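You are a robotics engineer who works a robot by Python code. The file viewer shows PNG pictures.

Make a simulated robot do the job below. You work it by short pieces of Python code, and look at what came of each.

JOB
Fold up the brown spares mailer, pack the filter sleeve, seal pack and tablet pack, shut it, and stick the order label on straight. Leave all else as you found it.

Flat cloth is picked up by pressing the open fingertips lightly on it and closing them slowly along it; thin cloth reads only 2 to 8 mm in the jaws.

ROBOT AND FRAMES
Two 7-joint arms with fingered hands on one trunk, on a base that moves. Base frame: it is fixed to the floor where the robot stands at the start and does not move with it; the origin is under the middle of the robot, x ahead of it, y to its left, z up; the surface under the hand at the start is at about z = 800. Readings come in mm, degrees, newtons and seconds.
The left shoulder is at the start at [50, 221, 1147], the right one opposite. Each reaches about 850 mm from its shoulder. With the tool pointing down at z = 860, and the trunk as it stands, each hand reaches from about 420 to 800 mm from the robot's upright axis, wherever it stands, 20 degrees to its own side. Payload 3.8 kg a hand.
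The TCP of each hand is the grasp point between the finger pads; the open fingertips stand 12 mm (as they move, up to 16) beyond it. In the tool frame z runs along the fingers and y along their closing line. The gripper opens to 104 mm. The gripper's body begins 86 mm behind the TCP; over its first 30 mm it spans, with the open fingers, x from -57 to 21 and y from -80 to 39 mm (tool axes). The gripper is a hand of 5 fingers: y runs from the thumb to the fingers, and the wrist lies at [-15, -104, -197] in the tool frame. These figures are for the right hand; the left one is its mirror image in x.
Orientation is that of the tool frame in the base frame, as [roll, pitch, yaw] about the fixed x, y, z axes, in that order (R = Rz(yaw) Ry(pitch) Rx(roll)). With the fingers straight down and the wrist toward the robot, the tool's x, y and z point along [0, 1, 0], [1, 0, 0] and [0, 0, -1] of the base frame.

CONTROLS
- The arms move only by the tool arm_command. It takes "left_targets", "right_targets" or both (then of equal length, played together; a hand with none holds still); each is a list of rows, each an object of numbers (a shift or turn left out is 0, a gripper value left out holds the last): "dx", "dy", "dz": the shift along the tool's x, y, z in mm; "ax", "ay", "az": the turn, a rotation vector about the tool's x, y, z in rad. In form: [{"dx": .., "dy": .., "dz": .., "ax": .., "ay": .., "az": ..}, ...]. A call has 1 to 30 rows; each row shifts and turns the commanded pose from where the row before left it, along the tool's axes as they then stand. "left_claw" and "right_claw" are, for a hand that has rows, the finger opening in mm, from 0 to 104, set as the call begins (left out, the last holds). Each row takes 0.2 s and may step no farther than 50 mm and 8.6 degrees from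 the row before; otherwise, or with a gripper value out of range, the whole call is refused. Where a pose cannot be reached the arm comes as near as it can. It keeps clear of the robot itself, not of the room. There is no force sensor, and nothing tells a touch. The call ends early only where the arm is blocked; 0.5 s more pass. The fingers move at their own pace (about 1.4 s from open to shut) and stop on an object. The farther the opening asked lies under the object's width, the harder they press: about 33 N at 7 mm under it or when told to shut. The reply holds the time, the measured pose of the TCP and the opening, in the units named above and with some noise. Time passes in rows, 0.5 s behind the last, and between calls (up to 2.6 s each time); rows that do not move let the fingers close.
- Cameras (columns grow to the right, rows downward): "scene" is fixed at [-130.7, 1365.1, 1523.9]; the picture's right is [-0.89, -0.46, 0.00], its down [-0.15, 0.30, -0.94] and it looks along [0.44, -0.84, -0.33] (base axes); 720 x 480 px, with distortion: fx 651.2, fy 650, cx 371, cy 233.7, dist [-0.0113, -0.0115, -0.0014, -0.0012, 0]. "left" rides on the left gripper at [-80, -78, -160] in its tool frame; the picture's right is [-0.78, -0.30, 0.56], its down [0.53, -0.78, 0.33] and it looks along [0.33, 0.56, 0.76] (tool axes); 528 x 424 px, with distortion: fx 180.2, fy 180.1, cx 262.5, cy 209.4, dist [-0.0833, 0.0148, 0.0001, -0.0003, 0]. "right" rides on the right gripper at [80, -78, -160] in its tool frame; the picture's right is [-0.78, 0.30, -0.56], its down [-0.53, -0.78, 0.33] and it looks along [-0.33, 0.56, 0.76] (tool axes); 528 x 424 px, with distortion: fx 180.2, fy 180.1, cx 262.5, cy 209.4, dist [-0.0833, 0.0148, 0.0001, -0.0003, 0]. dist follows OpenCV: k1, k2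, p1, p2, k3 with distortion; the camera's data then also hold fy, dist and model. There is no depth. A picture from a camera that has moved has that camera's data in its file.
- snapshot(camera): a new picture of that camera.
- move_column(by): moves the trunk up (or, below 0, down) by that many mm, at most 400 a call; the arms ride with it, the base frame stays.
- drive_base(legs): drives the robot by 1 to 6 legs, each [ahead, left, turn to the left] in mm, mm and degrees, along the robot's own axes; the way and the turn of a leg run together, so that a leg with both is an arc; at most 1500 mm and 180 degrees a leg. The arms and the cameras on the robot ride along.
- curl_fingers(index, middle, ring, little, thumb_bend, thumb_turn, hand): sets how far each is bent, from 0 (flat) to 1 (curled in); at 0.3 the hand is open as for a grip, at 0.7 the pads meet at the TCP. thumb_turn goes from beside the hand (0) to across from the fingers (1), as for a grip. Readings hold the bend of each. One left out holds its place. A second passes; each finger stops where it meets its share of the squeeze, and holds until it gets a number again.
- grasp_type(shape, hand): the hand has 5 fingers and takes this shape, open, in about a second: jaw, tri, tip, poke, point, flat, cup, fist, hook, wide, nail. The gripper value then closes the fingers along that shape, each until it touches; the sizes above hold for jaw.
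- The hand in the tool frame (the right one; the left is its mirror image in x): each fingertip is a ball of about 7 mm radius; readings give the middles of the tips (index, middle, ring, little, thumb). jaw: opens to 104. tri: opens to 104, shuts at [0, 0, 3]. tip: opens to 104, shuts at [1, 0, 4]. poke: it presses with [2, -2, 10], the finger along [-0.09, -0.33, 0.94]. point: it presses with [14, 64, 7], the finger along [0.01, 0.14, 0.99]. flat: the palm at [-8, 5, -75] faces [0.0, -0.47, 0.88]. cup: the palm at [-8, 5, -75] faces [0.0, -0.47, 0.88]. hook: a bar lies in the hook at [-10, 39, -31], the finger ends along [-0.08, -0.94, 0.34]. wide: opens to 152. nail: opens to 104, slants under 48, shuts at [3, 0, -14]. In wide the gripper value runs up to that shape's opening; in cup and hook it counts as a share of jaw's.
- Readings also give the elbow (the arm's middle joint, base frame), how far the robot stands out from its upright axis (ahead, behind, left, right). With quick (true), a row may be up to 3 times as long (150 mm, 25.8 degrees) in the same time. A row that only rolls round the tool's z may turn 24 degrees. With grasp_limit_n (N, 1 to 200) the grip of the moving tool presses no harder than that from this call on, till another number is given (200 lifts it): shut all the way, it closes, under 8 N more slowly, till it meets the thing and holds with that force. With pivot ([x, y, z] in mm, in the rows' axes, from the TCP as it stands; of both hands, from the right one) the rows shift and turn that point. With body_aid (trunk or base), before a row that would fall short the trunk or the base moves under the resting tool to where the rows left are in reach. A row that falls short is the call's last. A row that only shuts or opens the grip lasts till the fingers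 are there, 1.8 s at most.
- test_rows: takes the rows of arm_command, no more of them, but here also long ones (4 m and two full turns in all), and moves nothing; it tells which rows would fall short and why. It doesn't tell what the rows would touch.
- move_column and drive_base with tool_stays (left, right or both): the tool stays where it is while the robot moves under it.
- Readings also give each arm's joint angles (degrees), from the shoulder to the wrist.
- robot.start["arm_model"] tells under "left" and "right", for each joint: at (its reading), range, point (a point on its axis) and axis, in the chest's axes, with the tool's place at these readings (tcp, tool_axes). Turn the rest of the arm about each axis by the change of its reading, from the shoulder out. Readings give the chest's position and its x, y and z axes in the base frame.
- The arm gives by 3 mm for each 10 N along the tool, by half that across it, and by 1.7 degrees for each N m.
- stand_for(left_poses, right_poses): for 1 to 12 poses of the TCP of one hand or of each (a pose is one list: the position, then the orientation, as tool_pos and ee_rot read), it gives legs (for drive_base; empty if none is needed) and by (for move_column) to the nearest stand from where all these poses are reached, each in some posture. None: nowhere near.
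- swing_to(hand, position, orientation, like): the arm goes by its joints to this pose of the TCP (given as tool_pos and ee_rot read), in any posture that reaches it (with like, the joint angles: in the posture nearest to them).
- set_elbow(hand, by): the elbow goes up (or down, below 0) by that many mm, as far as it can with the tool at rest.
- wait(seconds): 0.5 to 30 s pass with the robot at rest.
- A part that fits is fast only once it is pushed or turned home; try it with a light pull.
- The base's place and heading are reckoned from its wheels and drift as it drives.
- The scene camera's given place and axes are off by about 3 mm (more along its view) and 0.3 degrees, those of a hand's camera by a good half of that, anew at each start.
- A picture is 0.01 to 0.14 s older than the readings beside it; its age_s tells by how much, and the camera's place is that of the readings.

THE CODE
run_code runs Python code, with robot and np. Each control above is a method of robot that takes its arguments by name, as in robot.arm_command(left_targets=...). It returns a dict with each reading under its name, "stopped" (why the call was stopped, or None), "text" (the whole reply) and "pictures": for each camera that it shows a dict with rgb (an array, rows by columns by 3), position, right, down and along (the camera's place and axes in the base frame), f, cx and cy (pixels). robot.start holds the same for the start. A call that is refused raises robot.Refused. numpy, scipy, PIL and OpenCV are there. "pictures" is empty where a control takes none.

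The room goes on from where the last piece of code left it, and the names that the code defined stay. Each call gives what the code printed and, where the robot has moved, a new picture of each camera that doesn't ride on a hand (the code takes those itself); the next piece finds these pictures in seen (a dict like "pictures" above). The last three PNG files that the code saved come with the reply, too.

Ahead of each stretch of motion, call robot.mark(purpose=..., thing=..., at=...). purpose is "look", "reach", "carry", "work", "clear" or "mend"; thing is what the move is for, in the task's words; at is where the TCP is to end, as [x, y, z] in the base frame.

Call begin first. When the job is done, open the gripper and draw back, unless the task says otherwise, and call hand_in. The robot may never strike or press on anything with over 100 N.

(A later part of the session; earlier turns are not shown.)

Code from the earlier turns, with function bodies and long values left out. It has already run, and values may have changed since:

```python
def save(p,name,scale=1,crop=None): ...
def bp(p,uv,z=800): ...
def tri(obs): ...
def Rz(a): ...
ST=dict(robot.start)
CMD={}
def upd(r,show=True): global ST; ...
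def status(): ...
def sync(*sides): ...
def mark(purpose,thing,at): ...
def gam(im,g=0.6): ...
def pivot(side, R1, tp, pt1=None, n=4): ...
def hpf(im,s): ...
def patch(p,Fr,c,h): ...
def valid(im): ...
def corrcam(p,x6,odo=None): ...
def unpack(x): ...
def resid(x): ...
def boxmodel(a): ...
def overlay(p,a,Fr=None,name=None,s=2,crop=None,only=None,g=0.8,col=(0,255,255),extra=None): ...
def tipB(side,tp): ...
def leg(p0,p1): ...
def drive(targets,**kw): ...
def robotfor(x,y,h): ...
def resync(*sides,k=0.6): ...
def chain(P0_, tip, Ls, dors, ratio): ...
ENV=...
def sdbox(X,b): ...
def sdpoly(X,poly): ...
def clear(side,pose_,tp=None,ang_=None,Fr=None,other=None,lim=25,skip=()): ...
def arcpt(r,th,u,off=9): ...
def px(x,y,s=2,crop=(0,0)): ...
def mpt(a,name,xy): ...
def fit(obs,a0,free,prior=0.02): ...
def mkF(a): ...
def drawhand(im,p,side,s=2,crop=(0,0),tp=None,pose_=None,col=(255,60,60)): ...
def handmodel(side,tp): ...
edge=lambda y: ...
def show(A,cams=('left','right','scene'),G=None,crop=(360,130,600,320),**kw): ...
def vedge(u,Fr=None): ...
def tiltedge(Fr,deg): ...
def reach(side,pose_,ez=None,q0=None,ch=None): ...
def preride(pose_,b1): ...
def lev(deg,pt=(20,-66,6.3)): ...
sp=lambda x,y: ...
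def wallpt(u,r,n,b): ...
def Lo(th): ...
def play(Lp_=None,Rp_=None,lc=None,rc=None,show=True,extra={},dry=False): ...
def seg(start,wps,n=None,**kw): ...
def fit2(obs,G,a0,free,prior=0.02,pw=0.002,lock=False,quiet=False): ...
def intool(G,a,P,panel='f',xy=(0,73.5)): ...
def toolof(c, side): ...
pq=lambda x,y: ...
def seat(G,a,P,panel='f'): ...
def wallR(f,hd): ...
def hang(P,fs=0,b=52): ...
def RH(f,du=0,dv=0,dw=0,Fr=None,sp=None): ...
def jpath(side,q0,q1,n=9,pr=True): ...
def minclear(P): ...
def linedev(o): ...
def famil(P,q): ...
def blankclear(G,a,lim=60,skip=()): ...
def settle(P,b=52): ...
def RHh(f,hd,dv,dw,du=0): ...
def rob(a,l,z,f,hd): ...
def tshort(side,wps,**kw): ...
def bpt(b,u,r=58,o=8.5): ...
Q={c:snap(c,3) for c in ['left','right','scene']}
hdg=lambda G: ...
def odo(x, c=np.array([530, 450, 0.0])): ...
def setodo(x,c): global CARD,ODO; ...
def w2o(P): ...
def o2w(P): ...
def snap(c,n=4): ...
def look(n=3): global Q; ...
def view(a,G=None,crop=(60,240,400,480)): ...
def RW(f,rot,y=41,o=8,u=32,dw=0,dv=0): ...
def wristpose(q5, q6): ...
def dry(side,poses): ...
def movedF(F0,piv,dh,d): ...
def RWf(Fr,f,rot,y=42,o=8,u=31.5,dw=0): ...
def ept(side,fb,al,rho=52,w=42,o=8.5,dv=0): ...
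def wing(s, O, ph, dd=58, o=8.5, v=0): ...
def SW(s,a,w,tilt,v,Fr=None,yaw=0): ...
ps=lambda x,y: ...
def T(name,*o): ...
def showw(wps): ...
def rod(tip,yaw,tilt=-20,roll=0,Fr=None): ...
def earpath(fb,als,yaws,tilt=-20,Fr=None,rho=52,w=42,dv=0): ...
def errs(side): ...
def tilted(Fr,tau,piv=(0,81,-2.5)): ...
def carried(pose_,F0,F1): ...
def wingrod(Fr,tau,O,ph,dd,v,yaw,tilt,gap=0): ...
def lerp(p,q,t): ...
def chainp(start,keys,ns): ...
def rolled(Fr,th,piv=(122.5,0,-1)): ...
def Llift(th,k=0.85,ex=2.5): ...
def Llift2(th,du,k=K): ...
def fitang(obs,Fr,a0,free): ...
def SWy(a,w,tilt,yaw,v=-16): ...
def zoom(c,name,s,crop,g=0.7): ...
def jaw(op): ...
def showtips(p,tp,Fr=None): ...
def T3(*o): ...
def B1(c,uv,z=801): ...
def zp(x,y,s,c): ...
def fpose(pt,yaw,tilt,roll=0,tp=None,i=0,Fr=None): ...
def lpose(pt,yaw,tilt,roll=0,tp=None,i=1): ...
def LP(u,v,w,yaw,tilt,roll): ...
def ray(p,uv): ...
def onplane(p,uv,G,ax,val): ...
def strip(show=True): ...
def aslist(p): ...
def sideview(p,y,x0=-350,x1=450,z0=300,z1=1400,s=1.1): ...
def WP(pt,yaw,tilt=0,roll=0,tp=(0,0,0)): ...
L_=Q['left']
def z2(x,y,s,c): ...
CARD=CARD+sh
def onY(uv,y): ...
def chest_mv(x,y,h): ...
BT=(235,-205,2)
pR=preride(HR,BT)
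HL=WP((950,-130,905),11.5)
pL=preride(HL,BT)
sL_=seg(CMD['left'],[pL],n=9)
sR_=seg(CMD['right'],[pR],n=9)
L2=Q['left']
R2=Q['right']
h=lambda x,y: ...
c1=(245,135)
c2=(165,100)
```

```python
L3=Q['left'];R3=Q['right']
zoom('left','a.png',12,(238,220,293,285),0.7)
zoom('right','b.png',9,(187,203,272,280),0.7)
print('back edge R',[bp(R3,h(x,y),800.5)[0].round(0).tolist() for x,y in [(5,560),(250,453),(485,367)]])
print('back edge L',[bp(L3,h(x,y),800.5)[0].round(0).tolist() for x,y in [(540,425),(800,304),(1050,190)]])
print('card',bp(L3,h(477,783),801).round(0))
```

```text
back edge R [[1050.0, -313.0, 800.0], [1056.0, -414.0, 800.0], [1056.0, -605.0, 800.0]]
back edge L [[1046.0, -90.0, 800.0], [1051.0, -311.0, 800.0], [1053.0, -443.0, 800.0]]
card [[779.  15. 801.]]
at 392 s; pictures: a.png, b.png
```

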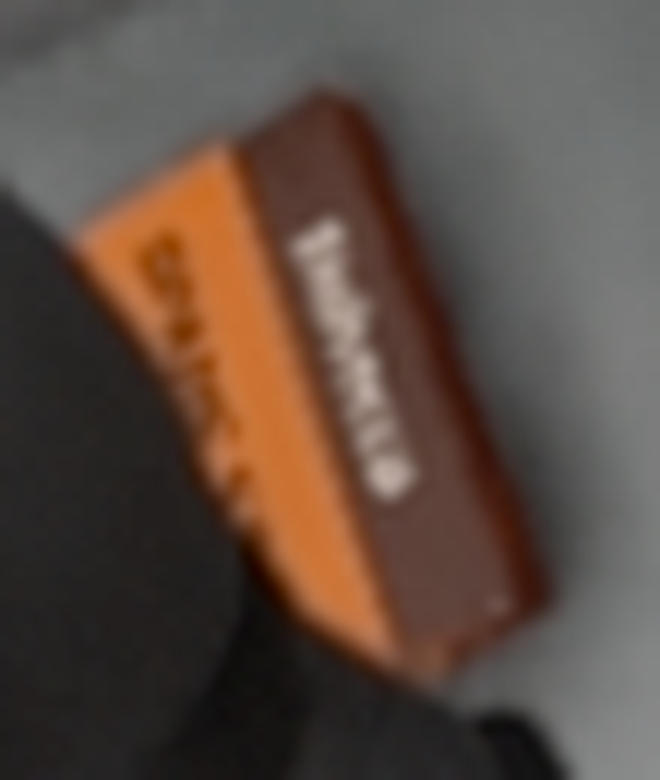

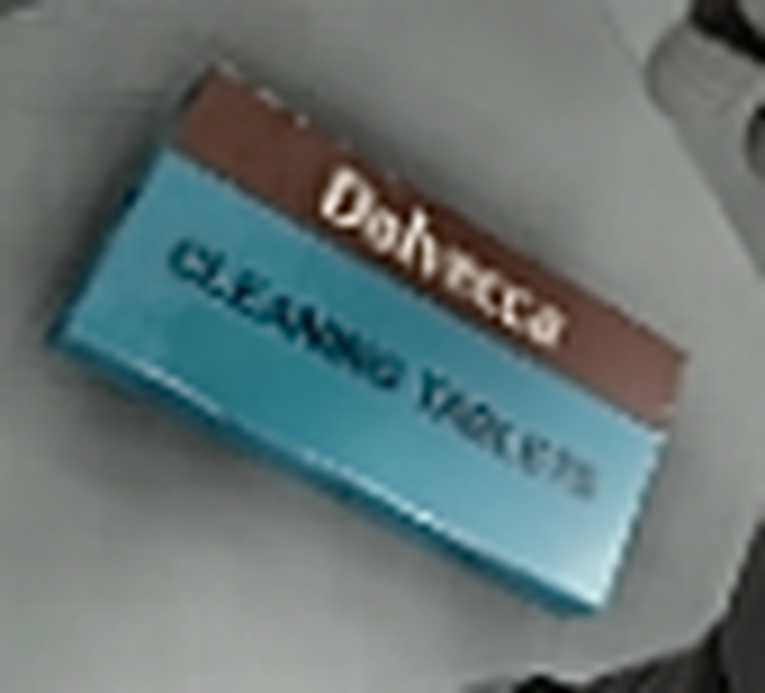

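```python
c1=(238,220);c2=(187,203)
for z in (811,813):
    print(z,'or',[bp(L3,z2(x,y,12,c1),z)[0].round(1).tolist()[:2] for x,y in [(520,615),(325,88),(72,238)]])
print('or bot',[bp(L3,z2(x,y,12,c1),800.5)[0].round(1).tolist()[:2] for x,y in [(555,598),(362,105)]])
for z in (811,813):
    print(z,'bl',[bp(R3,z2(x,y,9,c2),z)[0].round(1).tolist()[:2] for x,y in [(62,332),(602,607),(690,355),(220,60)]])
print('bl bot',[bp(R3,z2(x,y,9,c2),800.5)[0].round(1).tolist()[:2] for x,y in [(48,345),(572,617)]])
print(ST['left_fingertips'],ST['right_fingertips'])
for o in (104,90,80,60,50): print(o,np.round(jaw(o),1).tolist())
```

```text
811 or [[937.6, -97.0], [1016.5, -80.7], [1008.5, -32.1]]
813 or [[937.2, -98.0], [1015.5, -81.9], [1007.6, -33.6]]
or bot [[940.4, -97.1], [1016.8, -80.5]]
811 bl [[1003.8, -475.7], [920.5, -532.0], [946.9, -573.7], [1032.1, -519.7]]
813 bl [[1003.7, -475.1], [921.0, -530.9], [947.3, -572.3], [1031.8, -518.7]]
bl bot [[1003.7, -476.2], [919.6, -531.6]]
[[-6.0, 56.7, 2.7], [11.3, 56.9, 4.2], [26.9, 57.0, 0.2], [42.5, 54.1, -17.0], [0.0, -58.2, 1.1]] [[6.3, 44.2, 4.7], [-11.7, 43.4, 4.2], [-28.5, 45.1, 0.0], [-43.2, 44.5, -13.0], [-0.2, -44.9, 3.1]]
104 [[6.2, 57.7, 2.4], [-11.6, 59.0, 3.7], [-28.2, 59.0, -0.5], [-43.2, 56.0, -18.4], [-0.1, -58.6, 2.4]]
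90 [[6.2, 51.1, 2.7], [-11.4, 52.1, 3.7], [-28.1, 52.1, -0.4], [-43.2, 50.1, -17.0], [-0.1, -52.1, 2.5]]
80 [[6.2, 46.4, 2.9], [-11.3, 47.2, 3.6], [-28.0, 47.2, -0.3], [-43.1, 45.8, -16.0], [-0.1, -47.4, 2.6]]
60 [[6.3, 37.0, 3.4], [-11.0, 37.4, 3.6], [-27.8, 37.4, -0.1], [-43.1, 37.4, -14.0], [-0.0, -38.0, 2.8]]
50 [[6.3, 32.3, 3.6], [-10.9, 32.5, 3.5], [-27.7, 32.5, 0.0], [-43.0, 33.1, -13.0], [-0.0, -33.3, 2.9]]
at 392 s; pictures: none, as the robot has not moved
```

```python
ENV['orange']=(np.array([971.5,-62.5,806.]),(40,27.5,5.7),12.)
ENV['blue']=(np.array([976,-524.8,806.]),(50,25,5.7),33.)
CARD[[1,2],1]=14
GO=WP((970.5,-62.7,811),12,1,0,(3,0,0)); GB=WP((976,-524.8,811.3),-57,0.5,0,(-5,0,0))
up=lambda p,d:(p[0]+np.array([0,0,d]),p[1])
mark('reach','seal pack and tablet pack',GO[0].round().tolist())
r=robot.set_elbow(hand='left',by=60); upd(r,False); print(ST['left_elbow'])
sL_=seg(CMD['left'],[up(GO,24)],n=5); sR_=seg(CMD['right'],[up(GB,24)],n=5)
print(dry('left',sL_+[GO]),dry('right',sR_+[GB]))
print(clear('left',GO,lim=40)); print(clear('right',GB,lim=40))
if ST['left_elbow'][2]>1030:
    play(sL_,sR_)
    look(3); save(Q['left'],'l.png',2); save(Q['right'],'r.png',2)
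```

```text
[608.0, 78.8, 1044.7]
every row is in reach every row is in reach
table:middle 0,thumb 1,index 2 | orange:index 9,middle 9,ring 9 | wall:index 13,middle 14,ring 20
table:index -1,thumb -0,middle -0 | blue:middle 11,index 12,thumb 12 | wall:cam 28,index 32,palm 39
left box [624.8 292.2  31.1] err [-0.5  1.7 -0.9] aerr [ 0.1 -0.1 -0.2] w 95.6 elbow [591.7, 118.9, 1010.7] q [102.  25. -83.  68.  53. -71.  57.]
right box [1074.4  201.4   31.4] err [ 1.4  0.2 -0.9] aerr [-0.2  0.2 -0. ] w 73.6 elbow [599.0, -547.5, 983.5] q [ 95.  31. -65.  56.  34. -92.  77.]
at 395 s; pictures: scene, l.png, r.png
```

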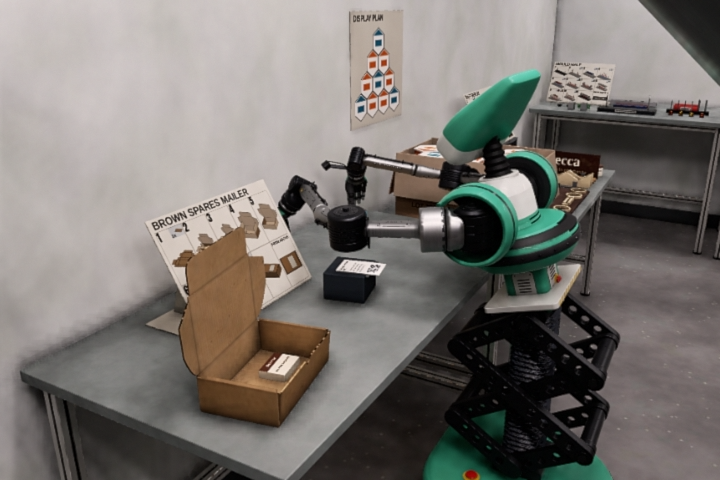

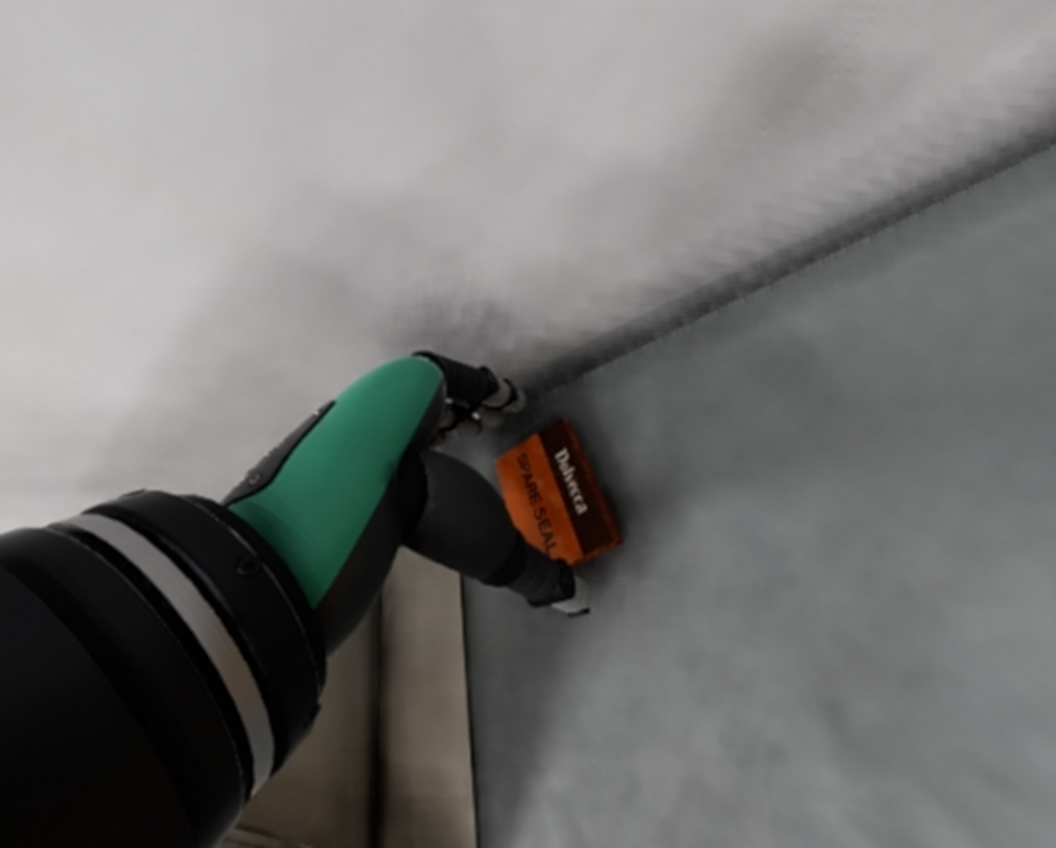

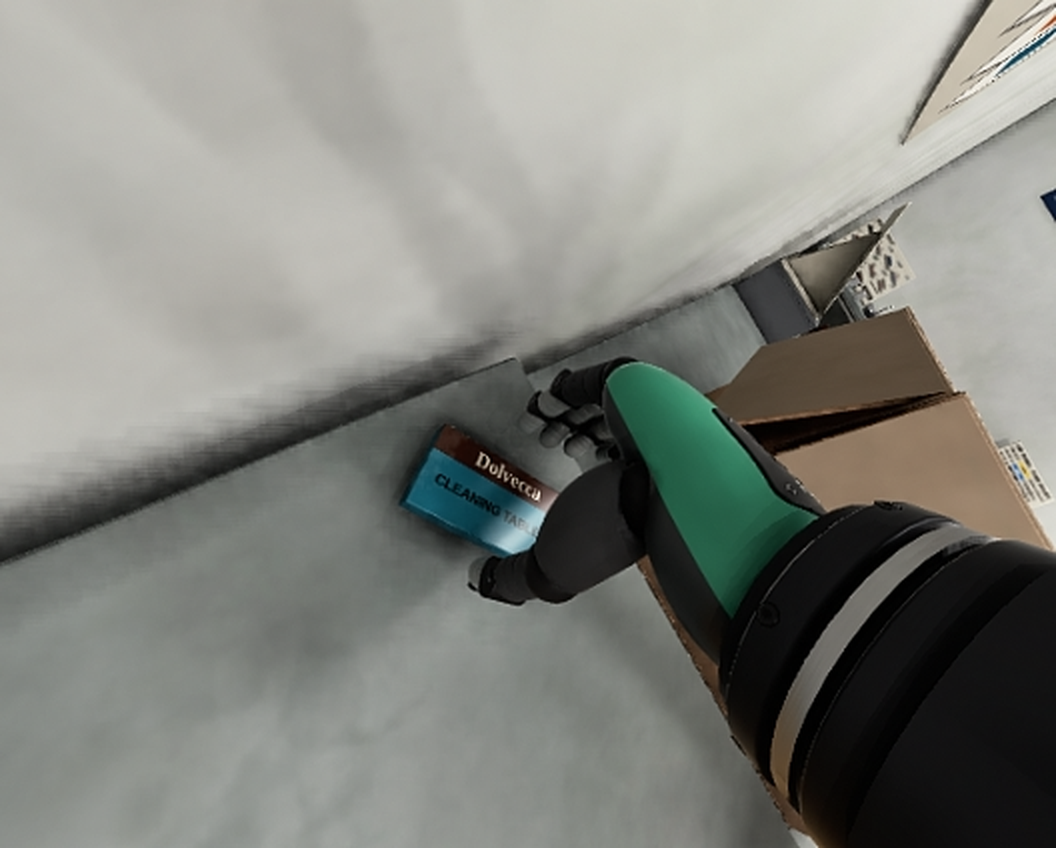

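```python
print([bp(Q['left'],h(*u),812)[0].round(1).tolist() for u in [(561,418),(497,457),(612,545)]])
print([bp(Q['right'],h(*u),812)[0].round(1).tolist() for u in [(447,424),(405,501)]])
GO=(GO[0]+[-1,-0.5,0.8],GO[1]); GB=(GB[0]+[0,1,1.0],GB[1])
play([up(GO,8),GO],[up(GB,8),GB])
print(ST['left_tool_pos'],ST['right_tool_pos'])
play([GO],[GB],lc=0,rc=0,extra=dict(grasp_limit_n=12))
print(ST['left_fingertips'],ST['right_fingertips'])
```

```text
[[1017.3, -81.1, 812.0], [1008.7, -29.9, 812.0], [938.0, -95.5, 812.0]]
[[1030.1, -518.6, 812.0], [1003.4, -475.9, 812.0]]
left box [625.7 289.5   9.3] err [0.2 0.1 0.5] aerr [ 0.1 -0.1 -0.2] w 95.5 elbow [595.4, 115.7, 1004.9] q [100.  25. -83.  68.  51. -69.  58.]
right box [1072.7  201.5   10. ] err [0.7 0.1 0.7] aerr [-0.1  0.2 -0. ] w 73.6 elbow [599.3, -550.0, 977.3] q [ 92.  31. -65.  57.  33. -91.  78.]
[970.3, -66.3, 812.3] [980.4, -521.7, 813.0]
left box [625.6 289.7   9.5] err [0.  0.3 0.7] aerr [ 0.   0.1 -0.2] w 75.0 elbow [595.4, 115.7, 1004.9] q [100.  25. -83.  68.  52. -70.  58.]
right box [1073.   201.2    9.7] err [ 1.  -0.2  0.4] aerr [-0.1  0.2 -0. ] w 46.1 elbow [599.3, -550.0, 977.3] q [ 92.  31. -65.  57.  33. -91.  78.]
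[[-6.1, 43.2, 4.0], [11.1, 43.8, 3.1], [27.6, 43.7, 0.5], [42.5, 40.3, -11.1], [-0.6, -45.6, 4.0]] [[6.0, 28.0, 3.9], [-11.0, 28.0, 3.9], [-28.0, 28.3, 0.6], [-42.2, 42.6, -11.7], [0.9, -33.2, 3.4]]
at 398 s; pictures: scene
```

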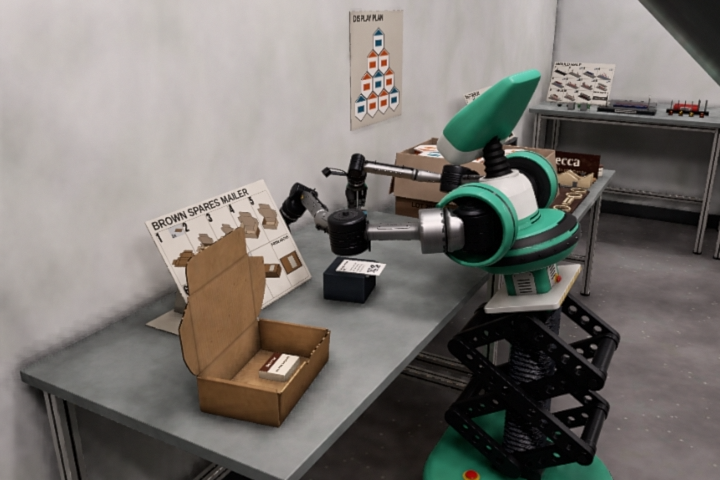

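```python
mark('carry','seal pack and tablet pack',[950,-130,915])
HL=WP((945,-125,925),10); HR=WP((945,-490,925),-48)
sL_=[up(GO,6),up(GO,18)]+seg(up(GO,18),[HL],n=4); sR_=[up(GB,6),up(GB,18)]+seg(up(GB,18),[HR],n=4)
play(sL_,sR_)
look(3); save(Q['left'],'l.png',2); save(Q['right'],'r.png',2); print(ST['stands out'])
```

```text
left box [677.5 251.5 119.9] err [-0.2 -0.7 -2.1] aerr [ 0.  -0.   0.1] w 75.0 elbow [602.4, 89.9, 1049.2] q [110.  19. -78.  69.  57. -82.  57.]
right box [1033.8  173.9  122.5] err [-0.3  0.2  0.5] aerr [-0.1  0.  -0. ] w 24.4 elbow [592.9, -572.1, 1011.2] q [ 100.   36.  -62.   72.   39. -102.   71.]
[780.0, 354.0, 363.0, 449.0]
at 400 s; pictures: scene, l.png, r.png
```

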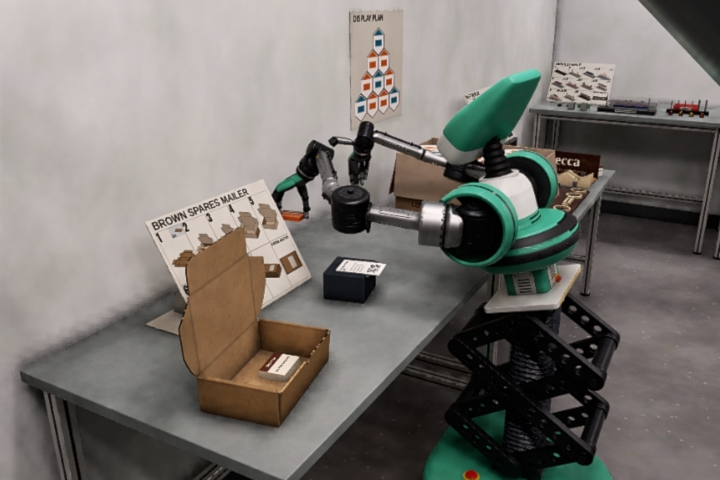

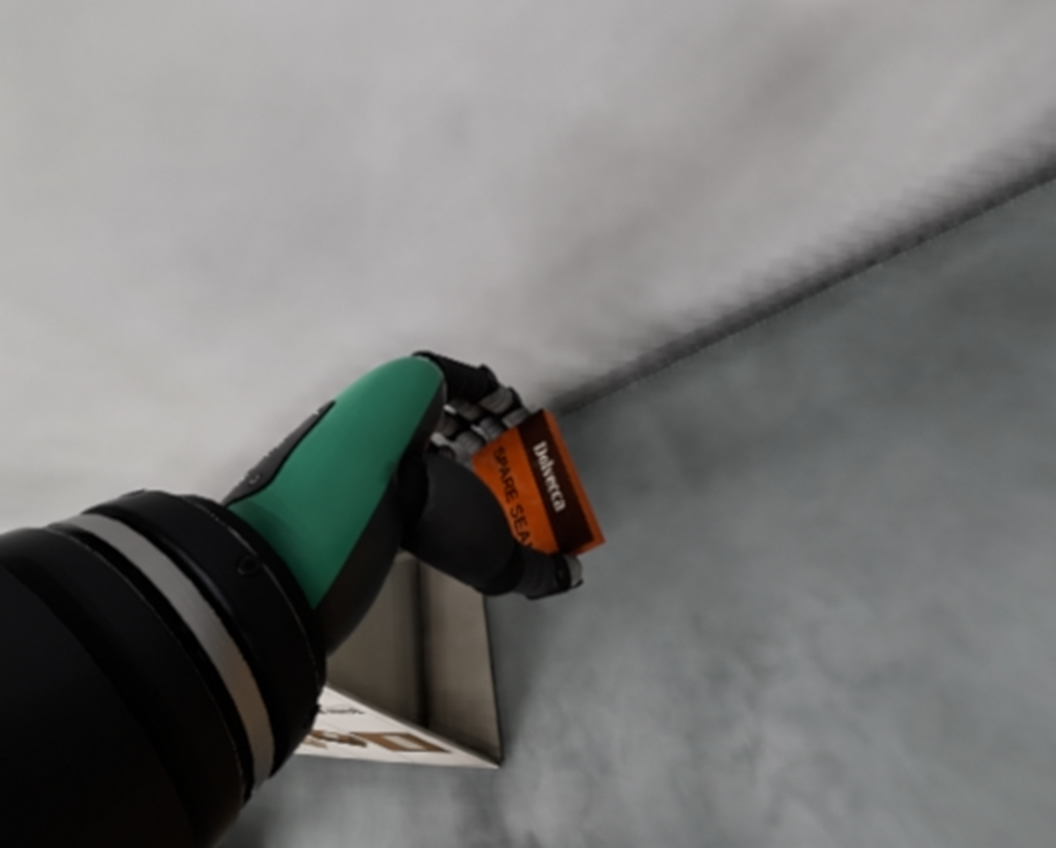

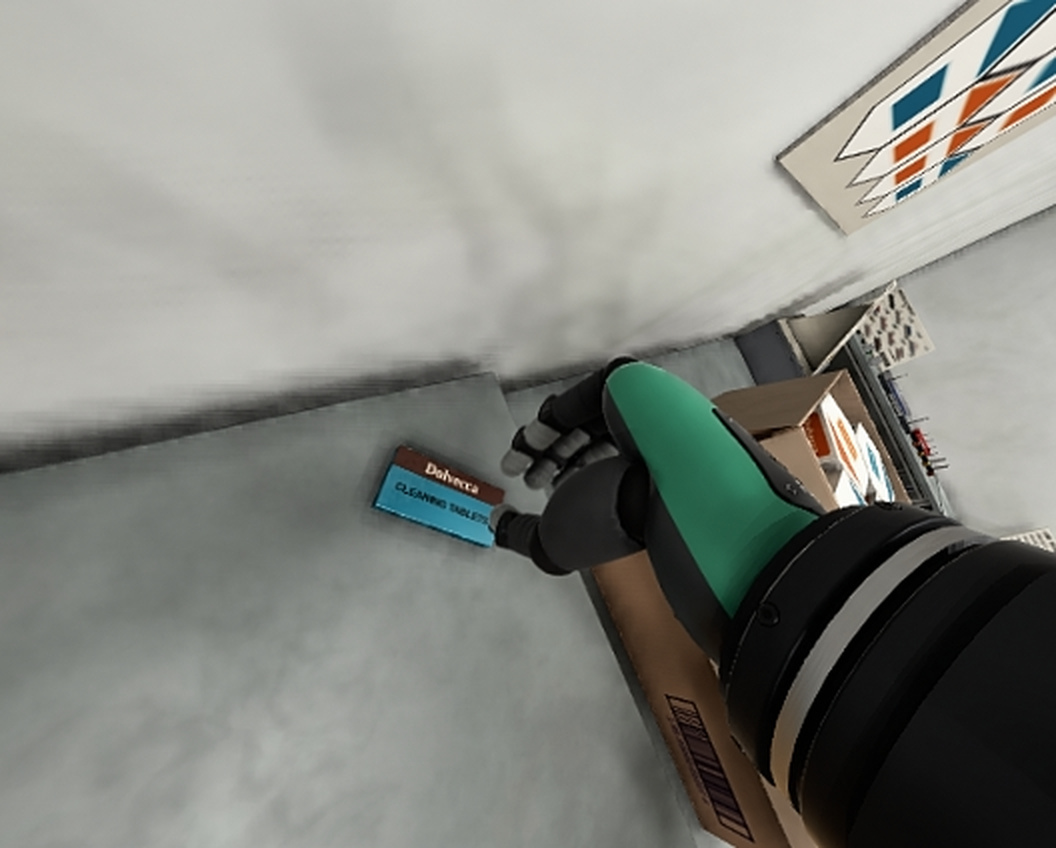

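```python
R4=Q['right']
zoom('right','b.png',10,(180,215,260,282),0.7)
save(gam(R2['rgb'],0.7),'a.png',24,(168,115,188,135))
save(gam(R2['rgb'],0.7),'c.png',24,(215,148,235,168))
print(ST['right_fingertips'],ST['right_bend'],ST['right_width'])
```

```text
[[6.3, 17.5, 3.2], [-11.8, 17.9, 4.6], [-29.2, 21.3, -0.5], [-43.1, 38.7, -12.2], [0.5, -18.3, 3.3]] [0.63, 0.62, 0.59, 0.48, 0.61, 1.0] 24.4
at 400 s; pictures: b.png, a.png, c.png
```

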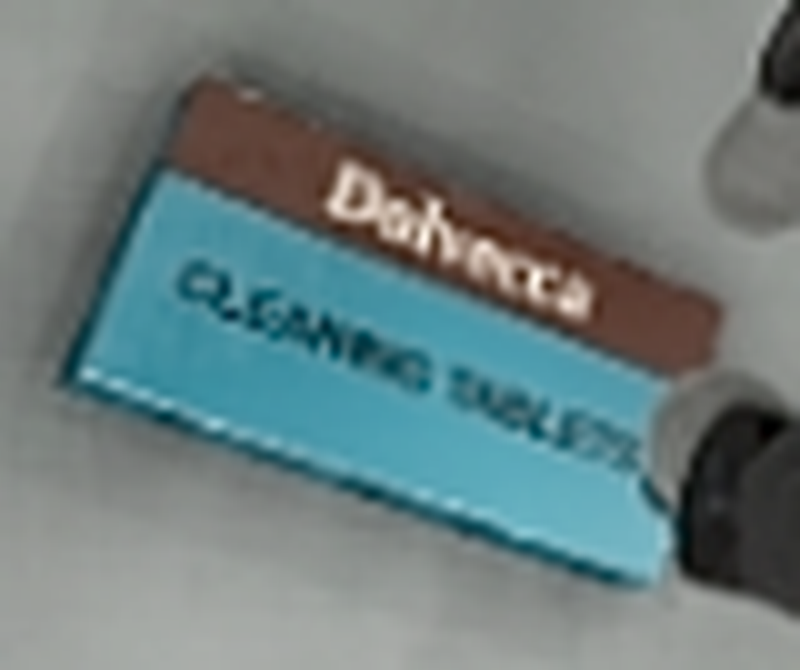

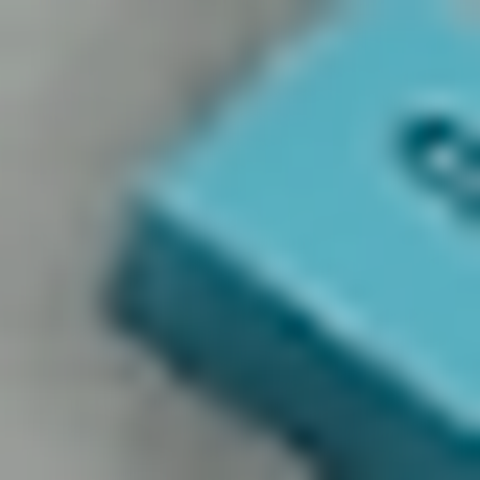

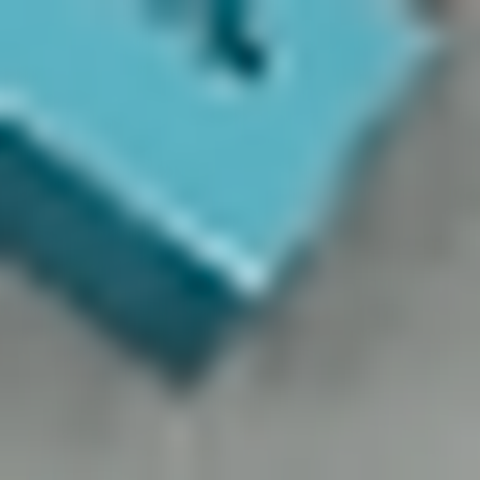

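```python
for top,bot,c in [((128,190),(103,312),(168,115)),((260,300),(183,400),(215,148))]:
    b=bp(R2,z2(*bot,24,c),800.5)[0]
    best=min((np.linalg.norm(bp(R2,z2(*top,24,c),z)[0][:2]-b[:2]),z) for z in np.arange(805,820,.25)); print(b.round(1),best)
c2=(180,215)
print([bp(R4,z2(x,y,10,c2),811.5)[0].round(1).tolist()[:2] for x,y in [(75,375),(658,582),(728,300),(208,70)]])
print(np.round(jaw(50),1))
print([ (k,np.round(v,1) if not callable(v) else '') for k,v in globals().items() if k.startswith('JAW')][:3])
```

```text
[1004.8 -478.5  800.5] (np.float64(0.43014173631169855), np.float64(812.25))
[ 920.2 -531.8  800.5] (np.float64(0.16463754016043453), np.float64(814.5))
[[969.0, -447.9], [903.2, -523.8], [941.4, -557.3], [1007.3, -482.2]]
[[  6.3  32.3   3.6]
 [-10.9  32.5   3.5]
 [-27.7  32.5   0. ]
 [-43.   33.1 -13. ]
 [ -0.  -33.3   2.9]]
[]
at 400 s; pictures: none, as the robot has not moved
```

```python
L4=Q['left']
zoom('left','a.png',9,(225,185,315,305),0.55)
zoom('scene','b.png',14,(265,175,325,230),0.7)
print(ST['left_fingertips'],ST['left_bend'])
```

```text
[[-6.1, 43.2, 4.0], [11.1, 43.8, 3.1], [27.6, 43.7, 0.5], [42.5, 40.3, -11.1], [-0.6, -45.6, 4.0]] [0.42, 0.42, 0.42, 0.47, 0.41, 0.99]
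at 400 s; pictures: a.png, b.png
```

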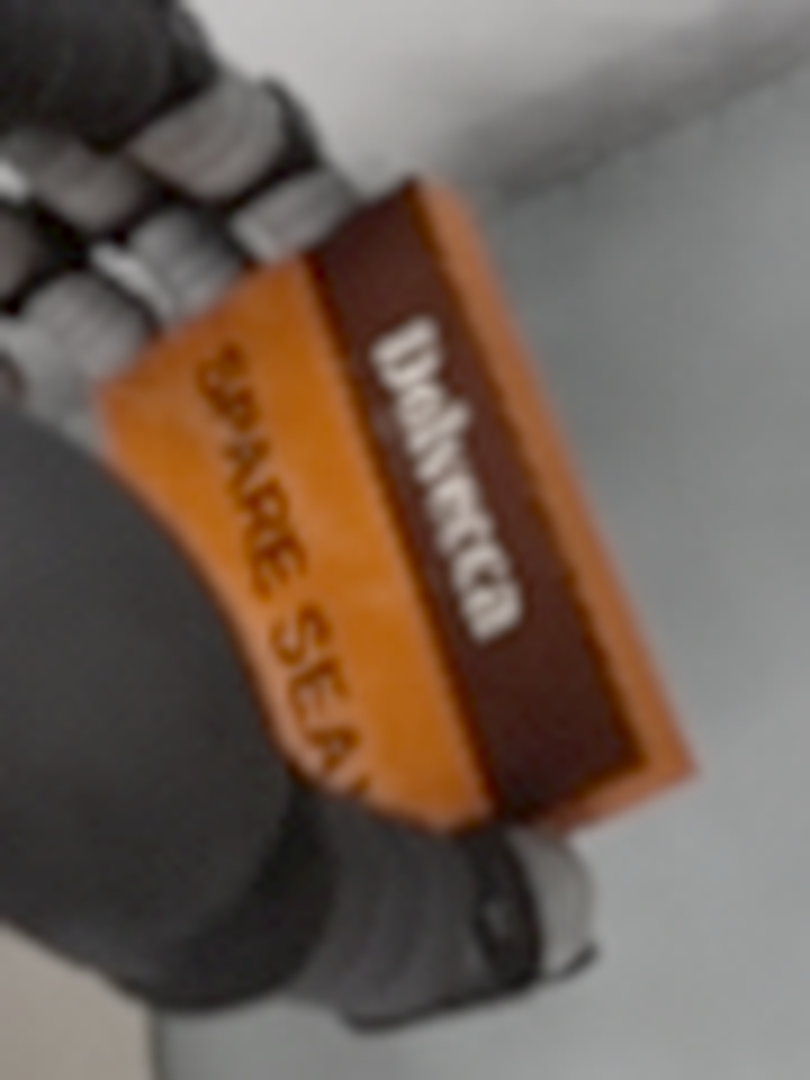

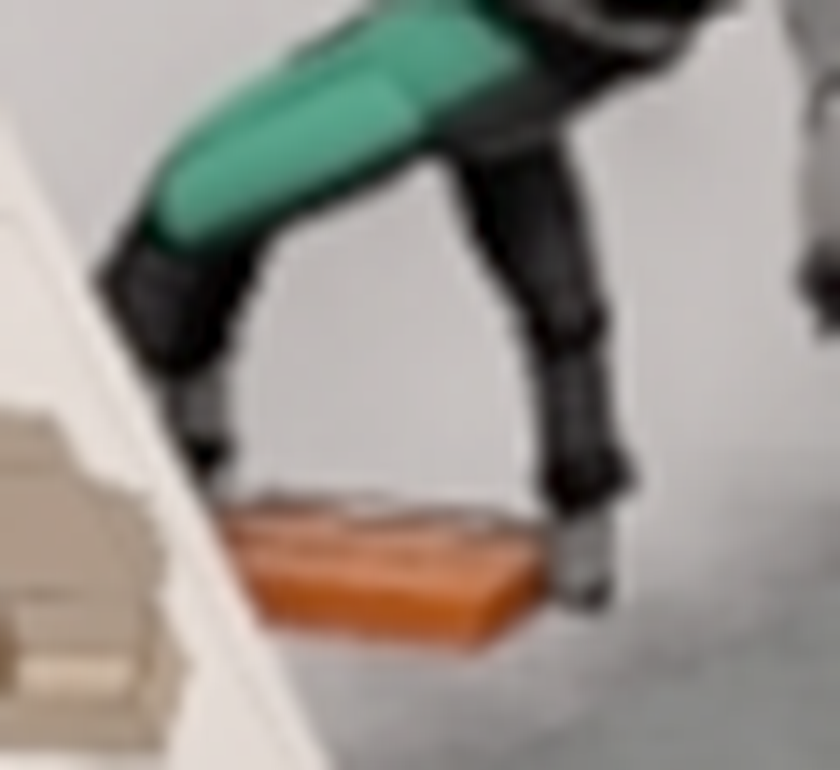

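```python
ENV['blue']=(np.array([955.2,-502.8,806.5]),(50,25,6.2),49.)
GB=WP((955.2,-502.8,811.9),-41,0.5,4,(-6,0,0))
print(GB[0],clear('right',GB,np.array(jaw(72)),lim=30))
mark('mend','tablet pack',GB[0].round().tolist())
sR_=seg(CMD['right'],[up(GB,16)],n=5)+[up(GB,6),GB]
print(dry('right',sR_))
play(None,sR_,rc=72,extra=dict(grasp_limit_n=15))
print(ST['right_tool_pos'],ST['right_fingertips'])
look(3); zoom('right','b.png',5,(180,170,320,310),0.6)
```

```text
[ 959.1 -498.3  812.3] table:middle 1,thumb 1,index 3 | blue:index 11,thumb 11,ring 11
every row is in reach
left box [677.5 251.2 120. ] err [-0.1 -1.  -2. ] aerr [-0.  -0.1  0.1] w 75.0 elbow [602.4, 89.9, 1049.2] q [110.  19. -78.  70.  57. -82.  57.]
right box [1046.2  186.7   10.8] err [1.  1.  1.5] aerr [ 0.1 -0.  -0.2] w 73.5 elbow [570.3, -595.7, 961.5] q [ 87.  42. -62.  76.  38. -84.  73.]
[960.3, -499.0, 813.8] [[5.8, 43.0, 3.9], [-11.6, 42.8, 3.2], [-28.0, 43.6, 1.4], [-42.1, 44.1, -12.9], [0.3, -43.5, 2.1]]
at 402 s; pictures: scene, b.png
```

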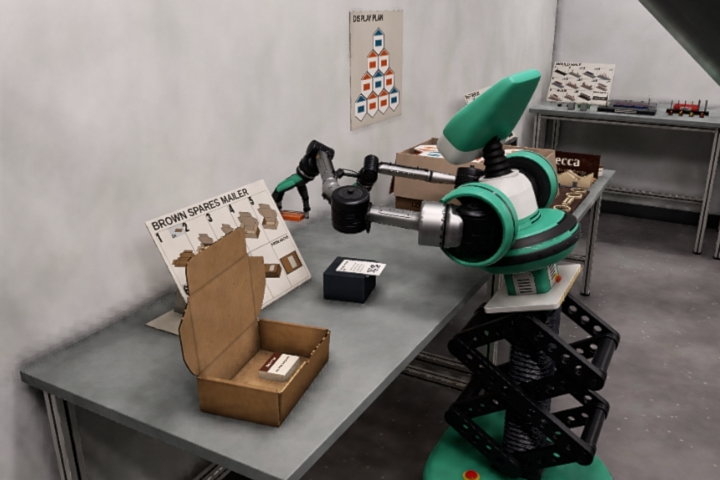

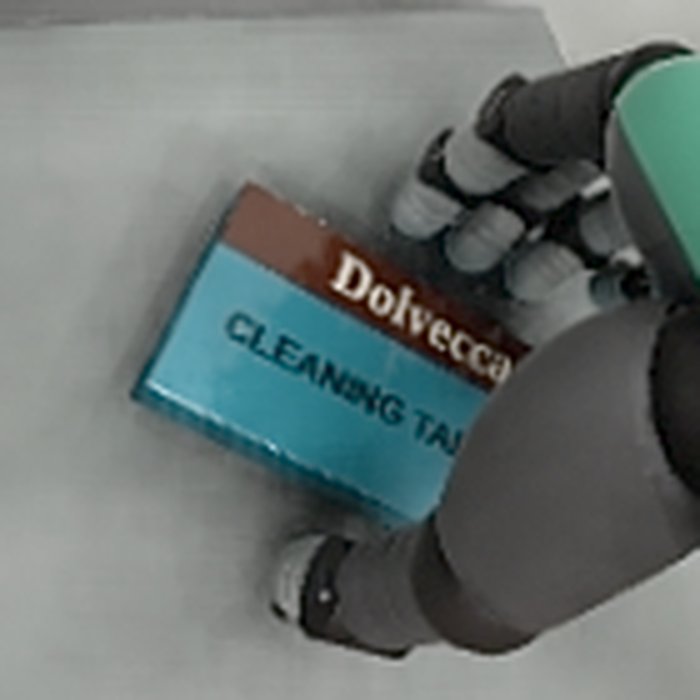

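```python
play(None,[GB]*3,rc=0,extra=dict(grasp_limit_n=15))
print(ST['right_tool_pos'],ST['right_fingertips'],ST['right_bend'])
look(3); zoom('right','b.png',5,(180,170,320,310),0.6)
```

```text
left box [677.5 251.3 119.9] err [-0.1 -0.9 -2.1] aerr [-0.  -0.1  0.1] w 75.3 elbow [602.4, 89.9, 1049.2] q [110.  19. -78.  70.  57. -82.  57.]
right box [1047.   185.6    9.5] err [ 1.8 -0.1  0.2] aerr [ 0.1 -0.  -0.2] w 43.0 elbow [570.3, -595.7, 961.5] q [ 87.  42. -63.  76.  38. -84.  73.]
[959.4, -500.1, 812.5] [[5.5, 27.5, 3.8], [-10.8, 25.6, 3.6], [-27.8, 26.4, 1.4], [-43.2, 41.4, -11.7], [1.7, -32.8, 2.8]] [0.55, 0.55, 0.56, 0.46, 0.53, 1.0]
at 404 s; pictures: scene, b.png
```

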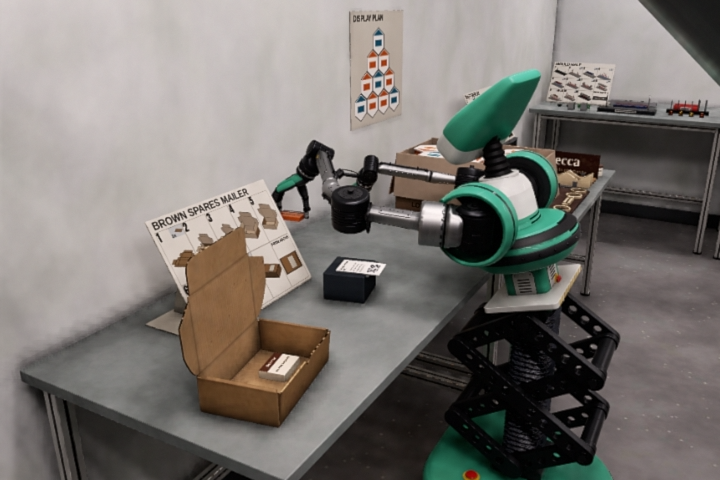

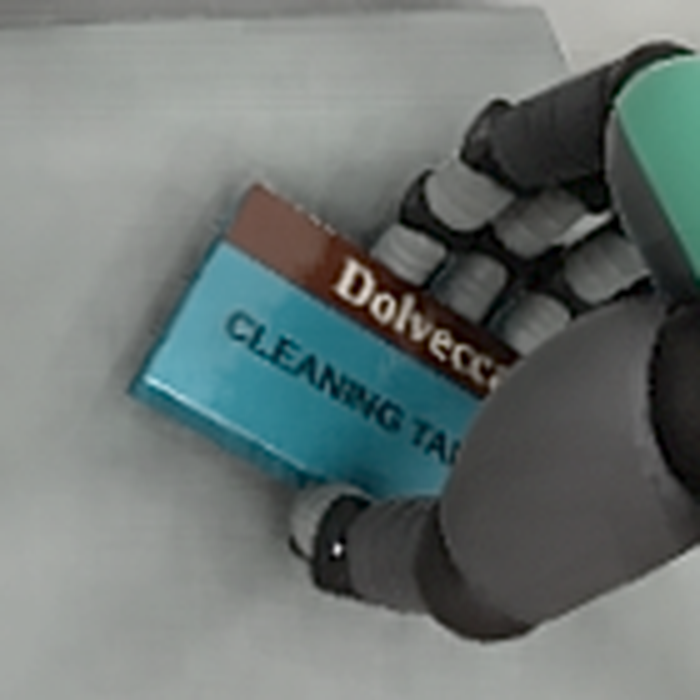

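```python
mark('carry','tablet pack',[945,-490,925])
play(None,[up(GB,5),up(GB,12),up(GB,20)])
print(ST['right_tool_pos'],ST['right_fingertips'],ST['right_bend'])
look(3); zoom('right','b.png',5,(180,170,320,310),0.6); zoom('scene','a.png',12,(325,170,385,225),0.7)
```

```text
left box [677.5 251.4 119.8] err [-0.1 -0.8 -2.2] aerr [-0.  -0.1  0.1] w 75.3 elbow [602.4, 89.9, 1049.2] q [110.  19. -78.  70.  57. -82.  57.]
right box [1046.1  188.6   30.5] err [0.9 2.9 1.2] aerr [ 0.1 -0.  -0.2] w 42.4 elbow [572.0, -595.0, 970.1] q [ 89.  41. -62.  76.  38. -86.  71.]
[962.1, -498.5, 833.5] [[5.8, 25.9, 4.0], [-10.8, 25.6, 3.6], [-26.9, 25.0, -0.7], [-42.7, 35.1, -12.5], [1.7, -32.8, 2.8]] [0.55, 0.55, 0.56, 0.51, 0.53, 1.0]
at 405 s; pictures: scene, b.png, a.png
```

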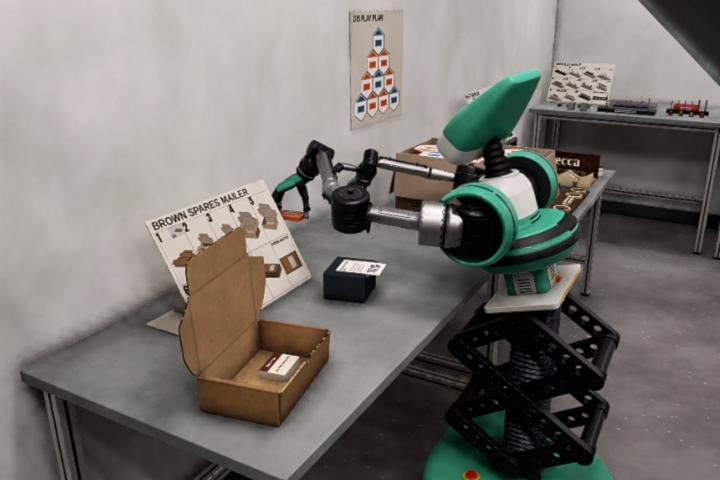

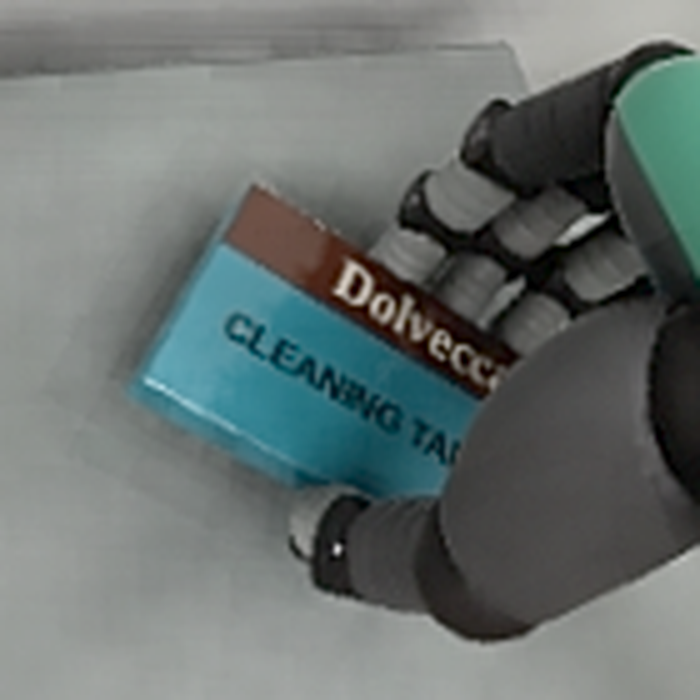

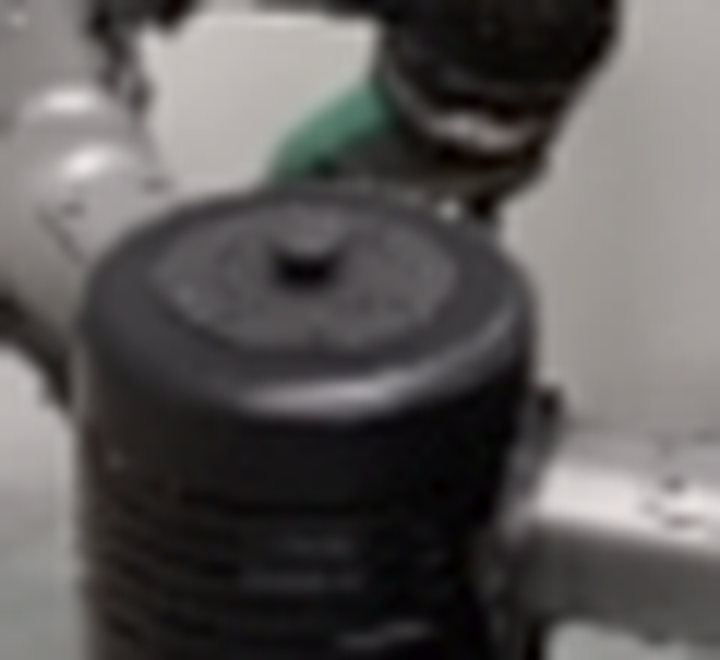

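```python
HR=WP((940,-470,920),-25,0,4)
play(None,seg(CMD['right'],[HR],n=6))
print(ST['right_tool_pos'],ST['right_fingertips'],ST['right_bend'],ST['stands out'])
look(3); zoom('right','b.png',5,(180,170,320,310),0.6); zoom('left','a.png',5,(200,170,340,310),0.6)
```

```text
left box [677.6 251.3 119.9] err [ 0.  -0.9 -2.1] aerr [-0.  -0.1  0.1] w 75.1 elbow [602.4, 89.9, 1049.2] q [110.  19. -78.  70.  57. -82.  57.]
right box [1014.7  174.2  117.5] err [1.3 1.1 0.5] aerr [-0.  0.  0.] w 42.0 elbow [569.7, -604.8, 1001.2] q [ 95.  44. -58.  82.  48. -89.  56.]
[941.3, -471.0, 920.5] [[5.1, 26.0, 4.1], [-10.8, 25.6, 3.6], [-28.0, 25.5, 0.5], [-43.3, 25.3, -11.9], [1.7, -32.8, 2.8]] [0.55, 0.55, 0.56, 0.57, 0.53, 1.0] [780.0, 354.0, 364.0, 484.0]
at 407 s; pictures: scene, b.png, a.png
```

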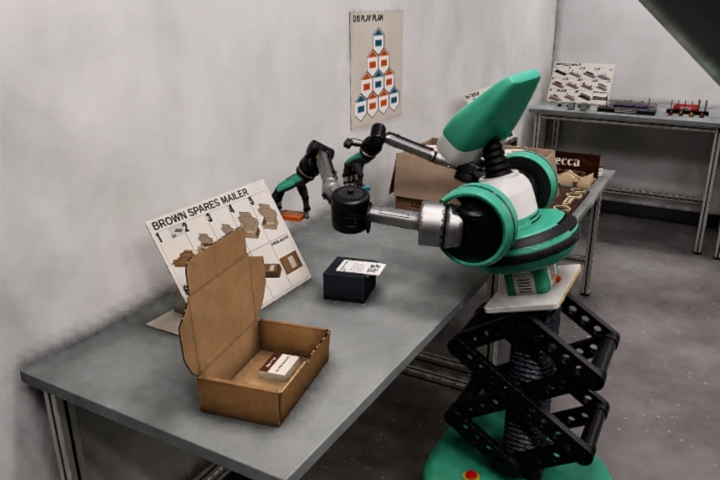

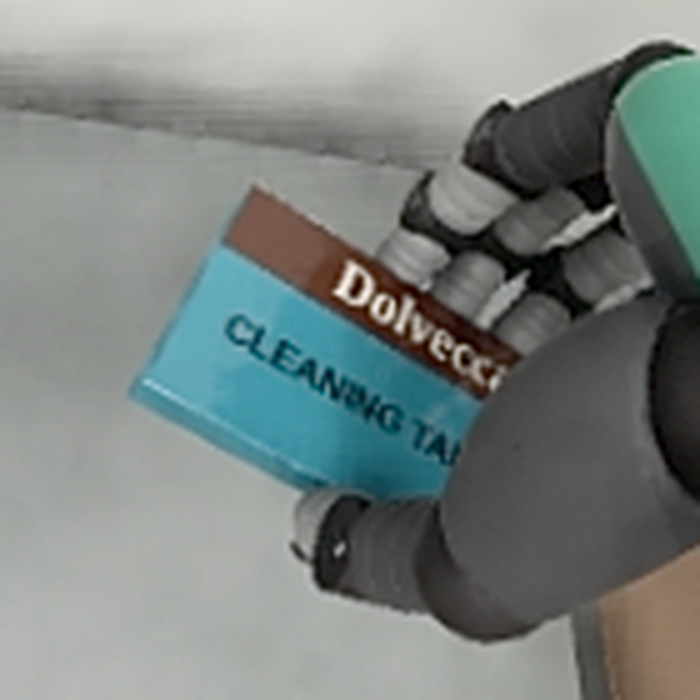

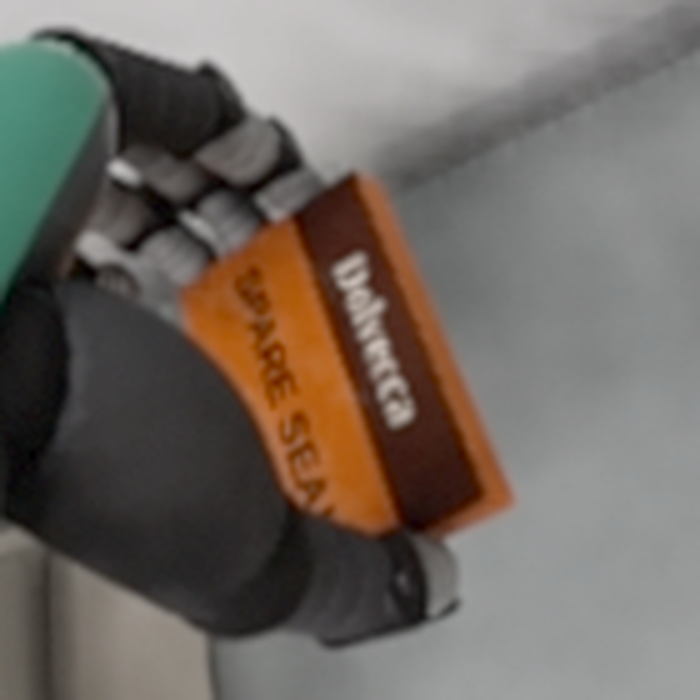

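```python
ENV.pop('orange'); ENV.pop('blue')
mark('carry','seal pack and tablet pack',[540,545,925])
drive([(55,-160,2)]); sync(); status()
b=ST['robot x, y, heading']
def BP(a,l,z,yaw=0,tilt=0,roll=0):
    b=ST['robot x, y, heading']; p=np.array([b[0],b[1],0])+Rz(b[2])@np.array([a,l,z]); return WP(p,yaw+b[2],tilt,roll)
cL=BP(478,58,925,0,1); cR=BP(478,-178,925,0,0,4)
sL_=seg(CMD['left'],[cL],n=10); sR_=seg(CMD['right'],[cR],n=10)
print(dry('left',sL_),dry('right',sR_))
for p,q in list(zip(sL_,sR_))[::3]: print(p[0].round(0),clear('left',p,other=(q,None),lim=45))
```

```text
legs [[-182.4, 59.7, 0.1]]
now [52.3, -159.4, 1.7]
left box [586.1  84.9 118.8] err [0. 0. 0.] aerr [0. 0. 0.] w 76.0 elbow [420.8, 148.7, 1052.8] q [110.  19. -78.  70.  57. -82.  57.]
right box [922.2   9.8 115.8] err [0. 0. 0.] aerr [0. 0. 0.] w 42.1 elbow [384.2, -552.3, 999.3] q [ 95.  44. -58.  82.  48. -89.  56.]
every row is in reach every row is in reach
[749. -72. 922.] 
[671. -78. 923.] 
[593. -83. 924.] 
[528. -87. 925.] otherhand:cam 40
at 409 s; pictures: scene
```

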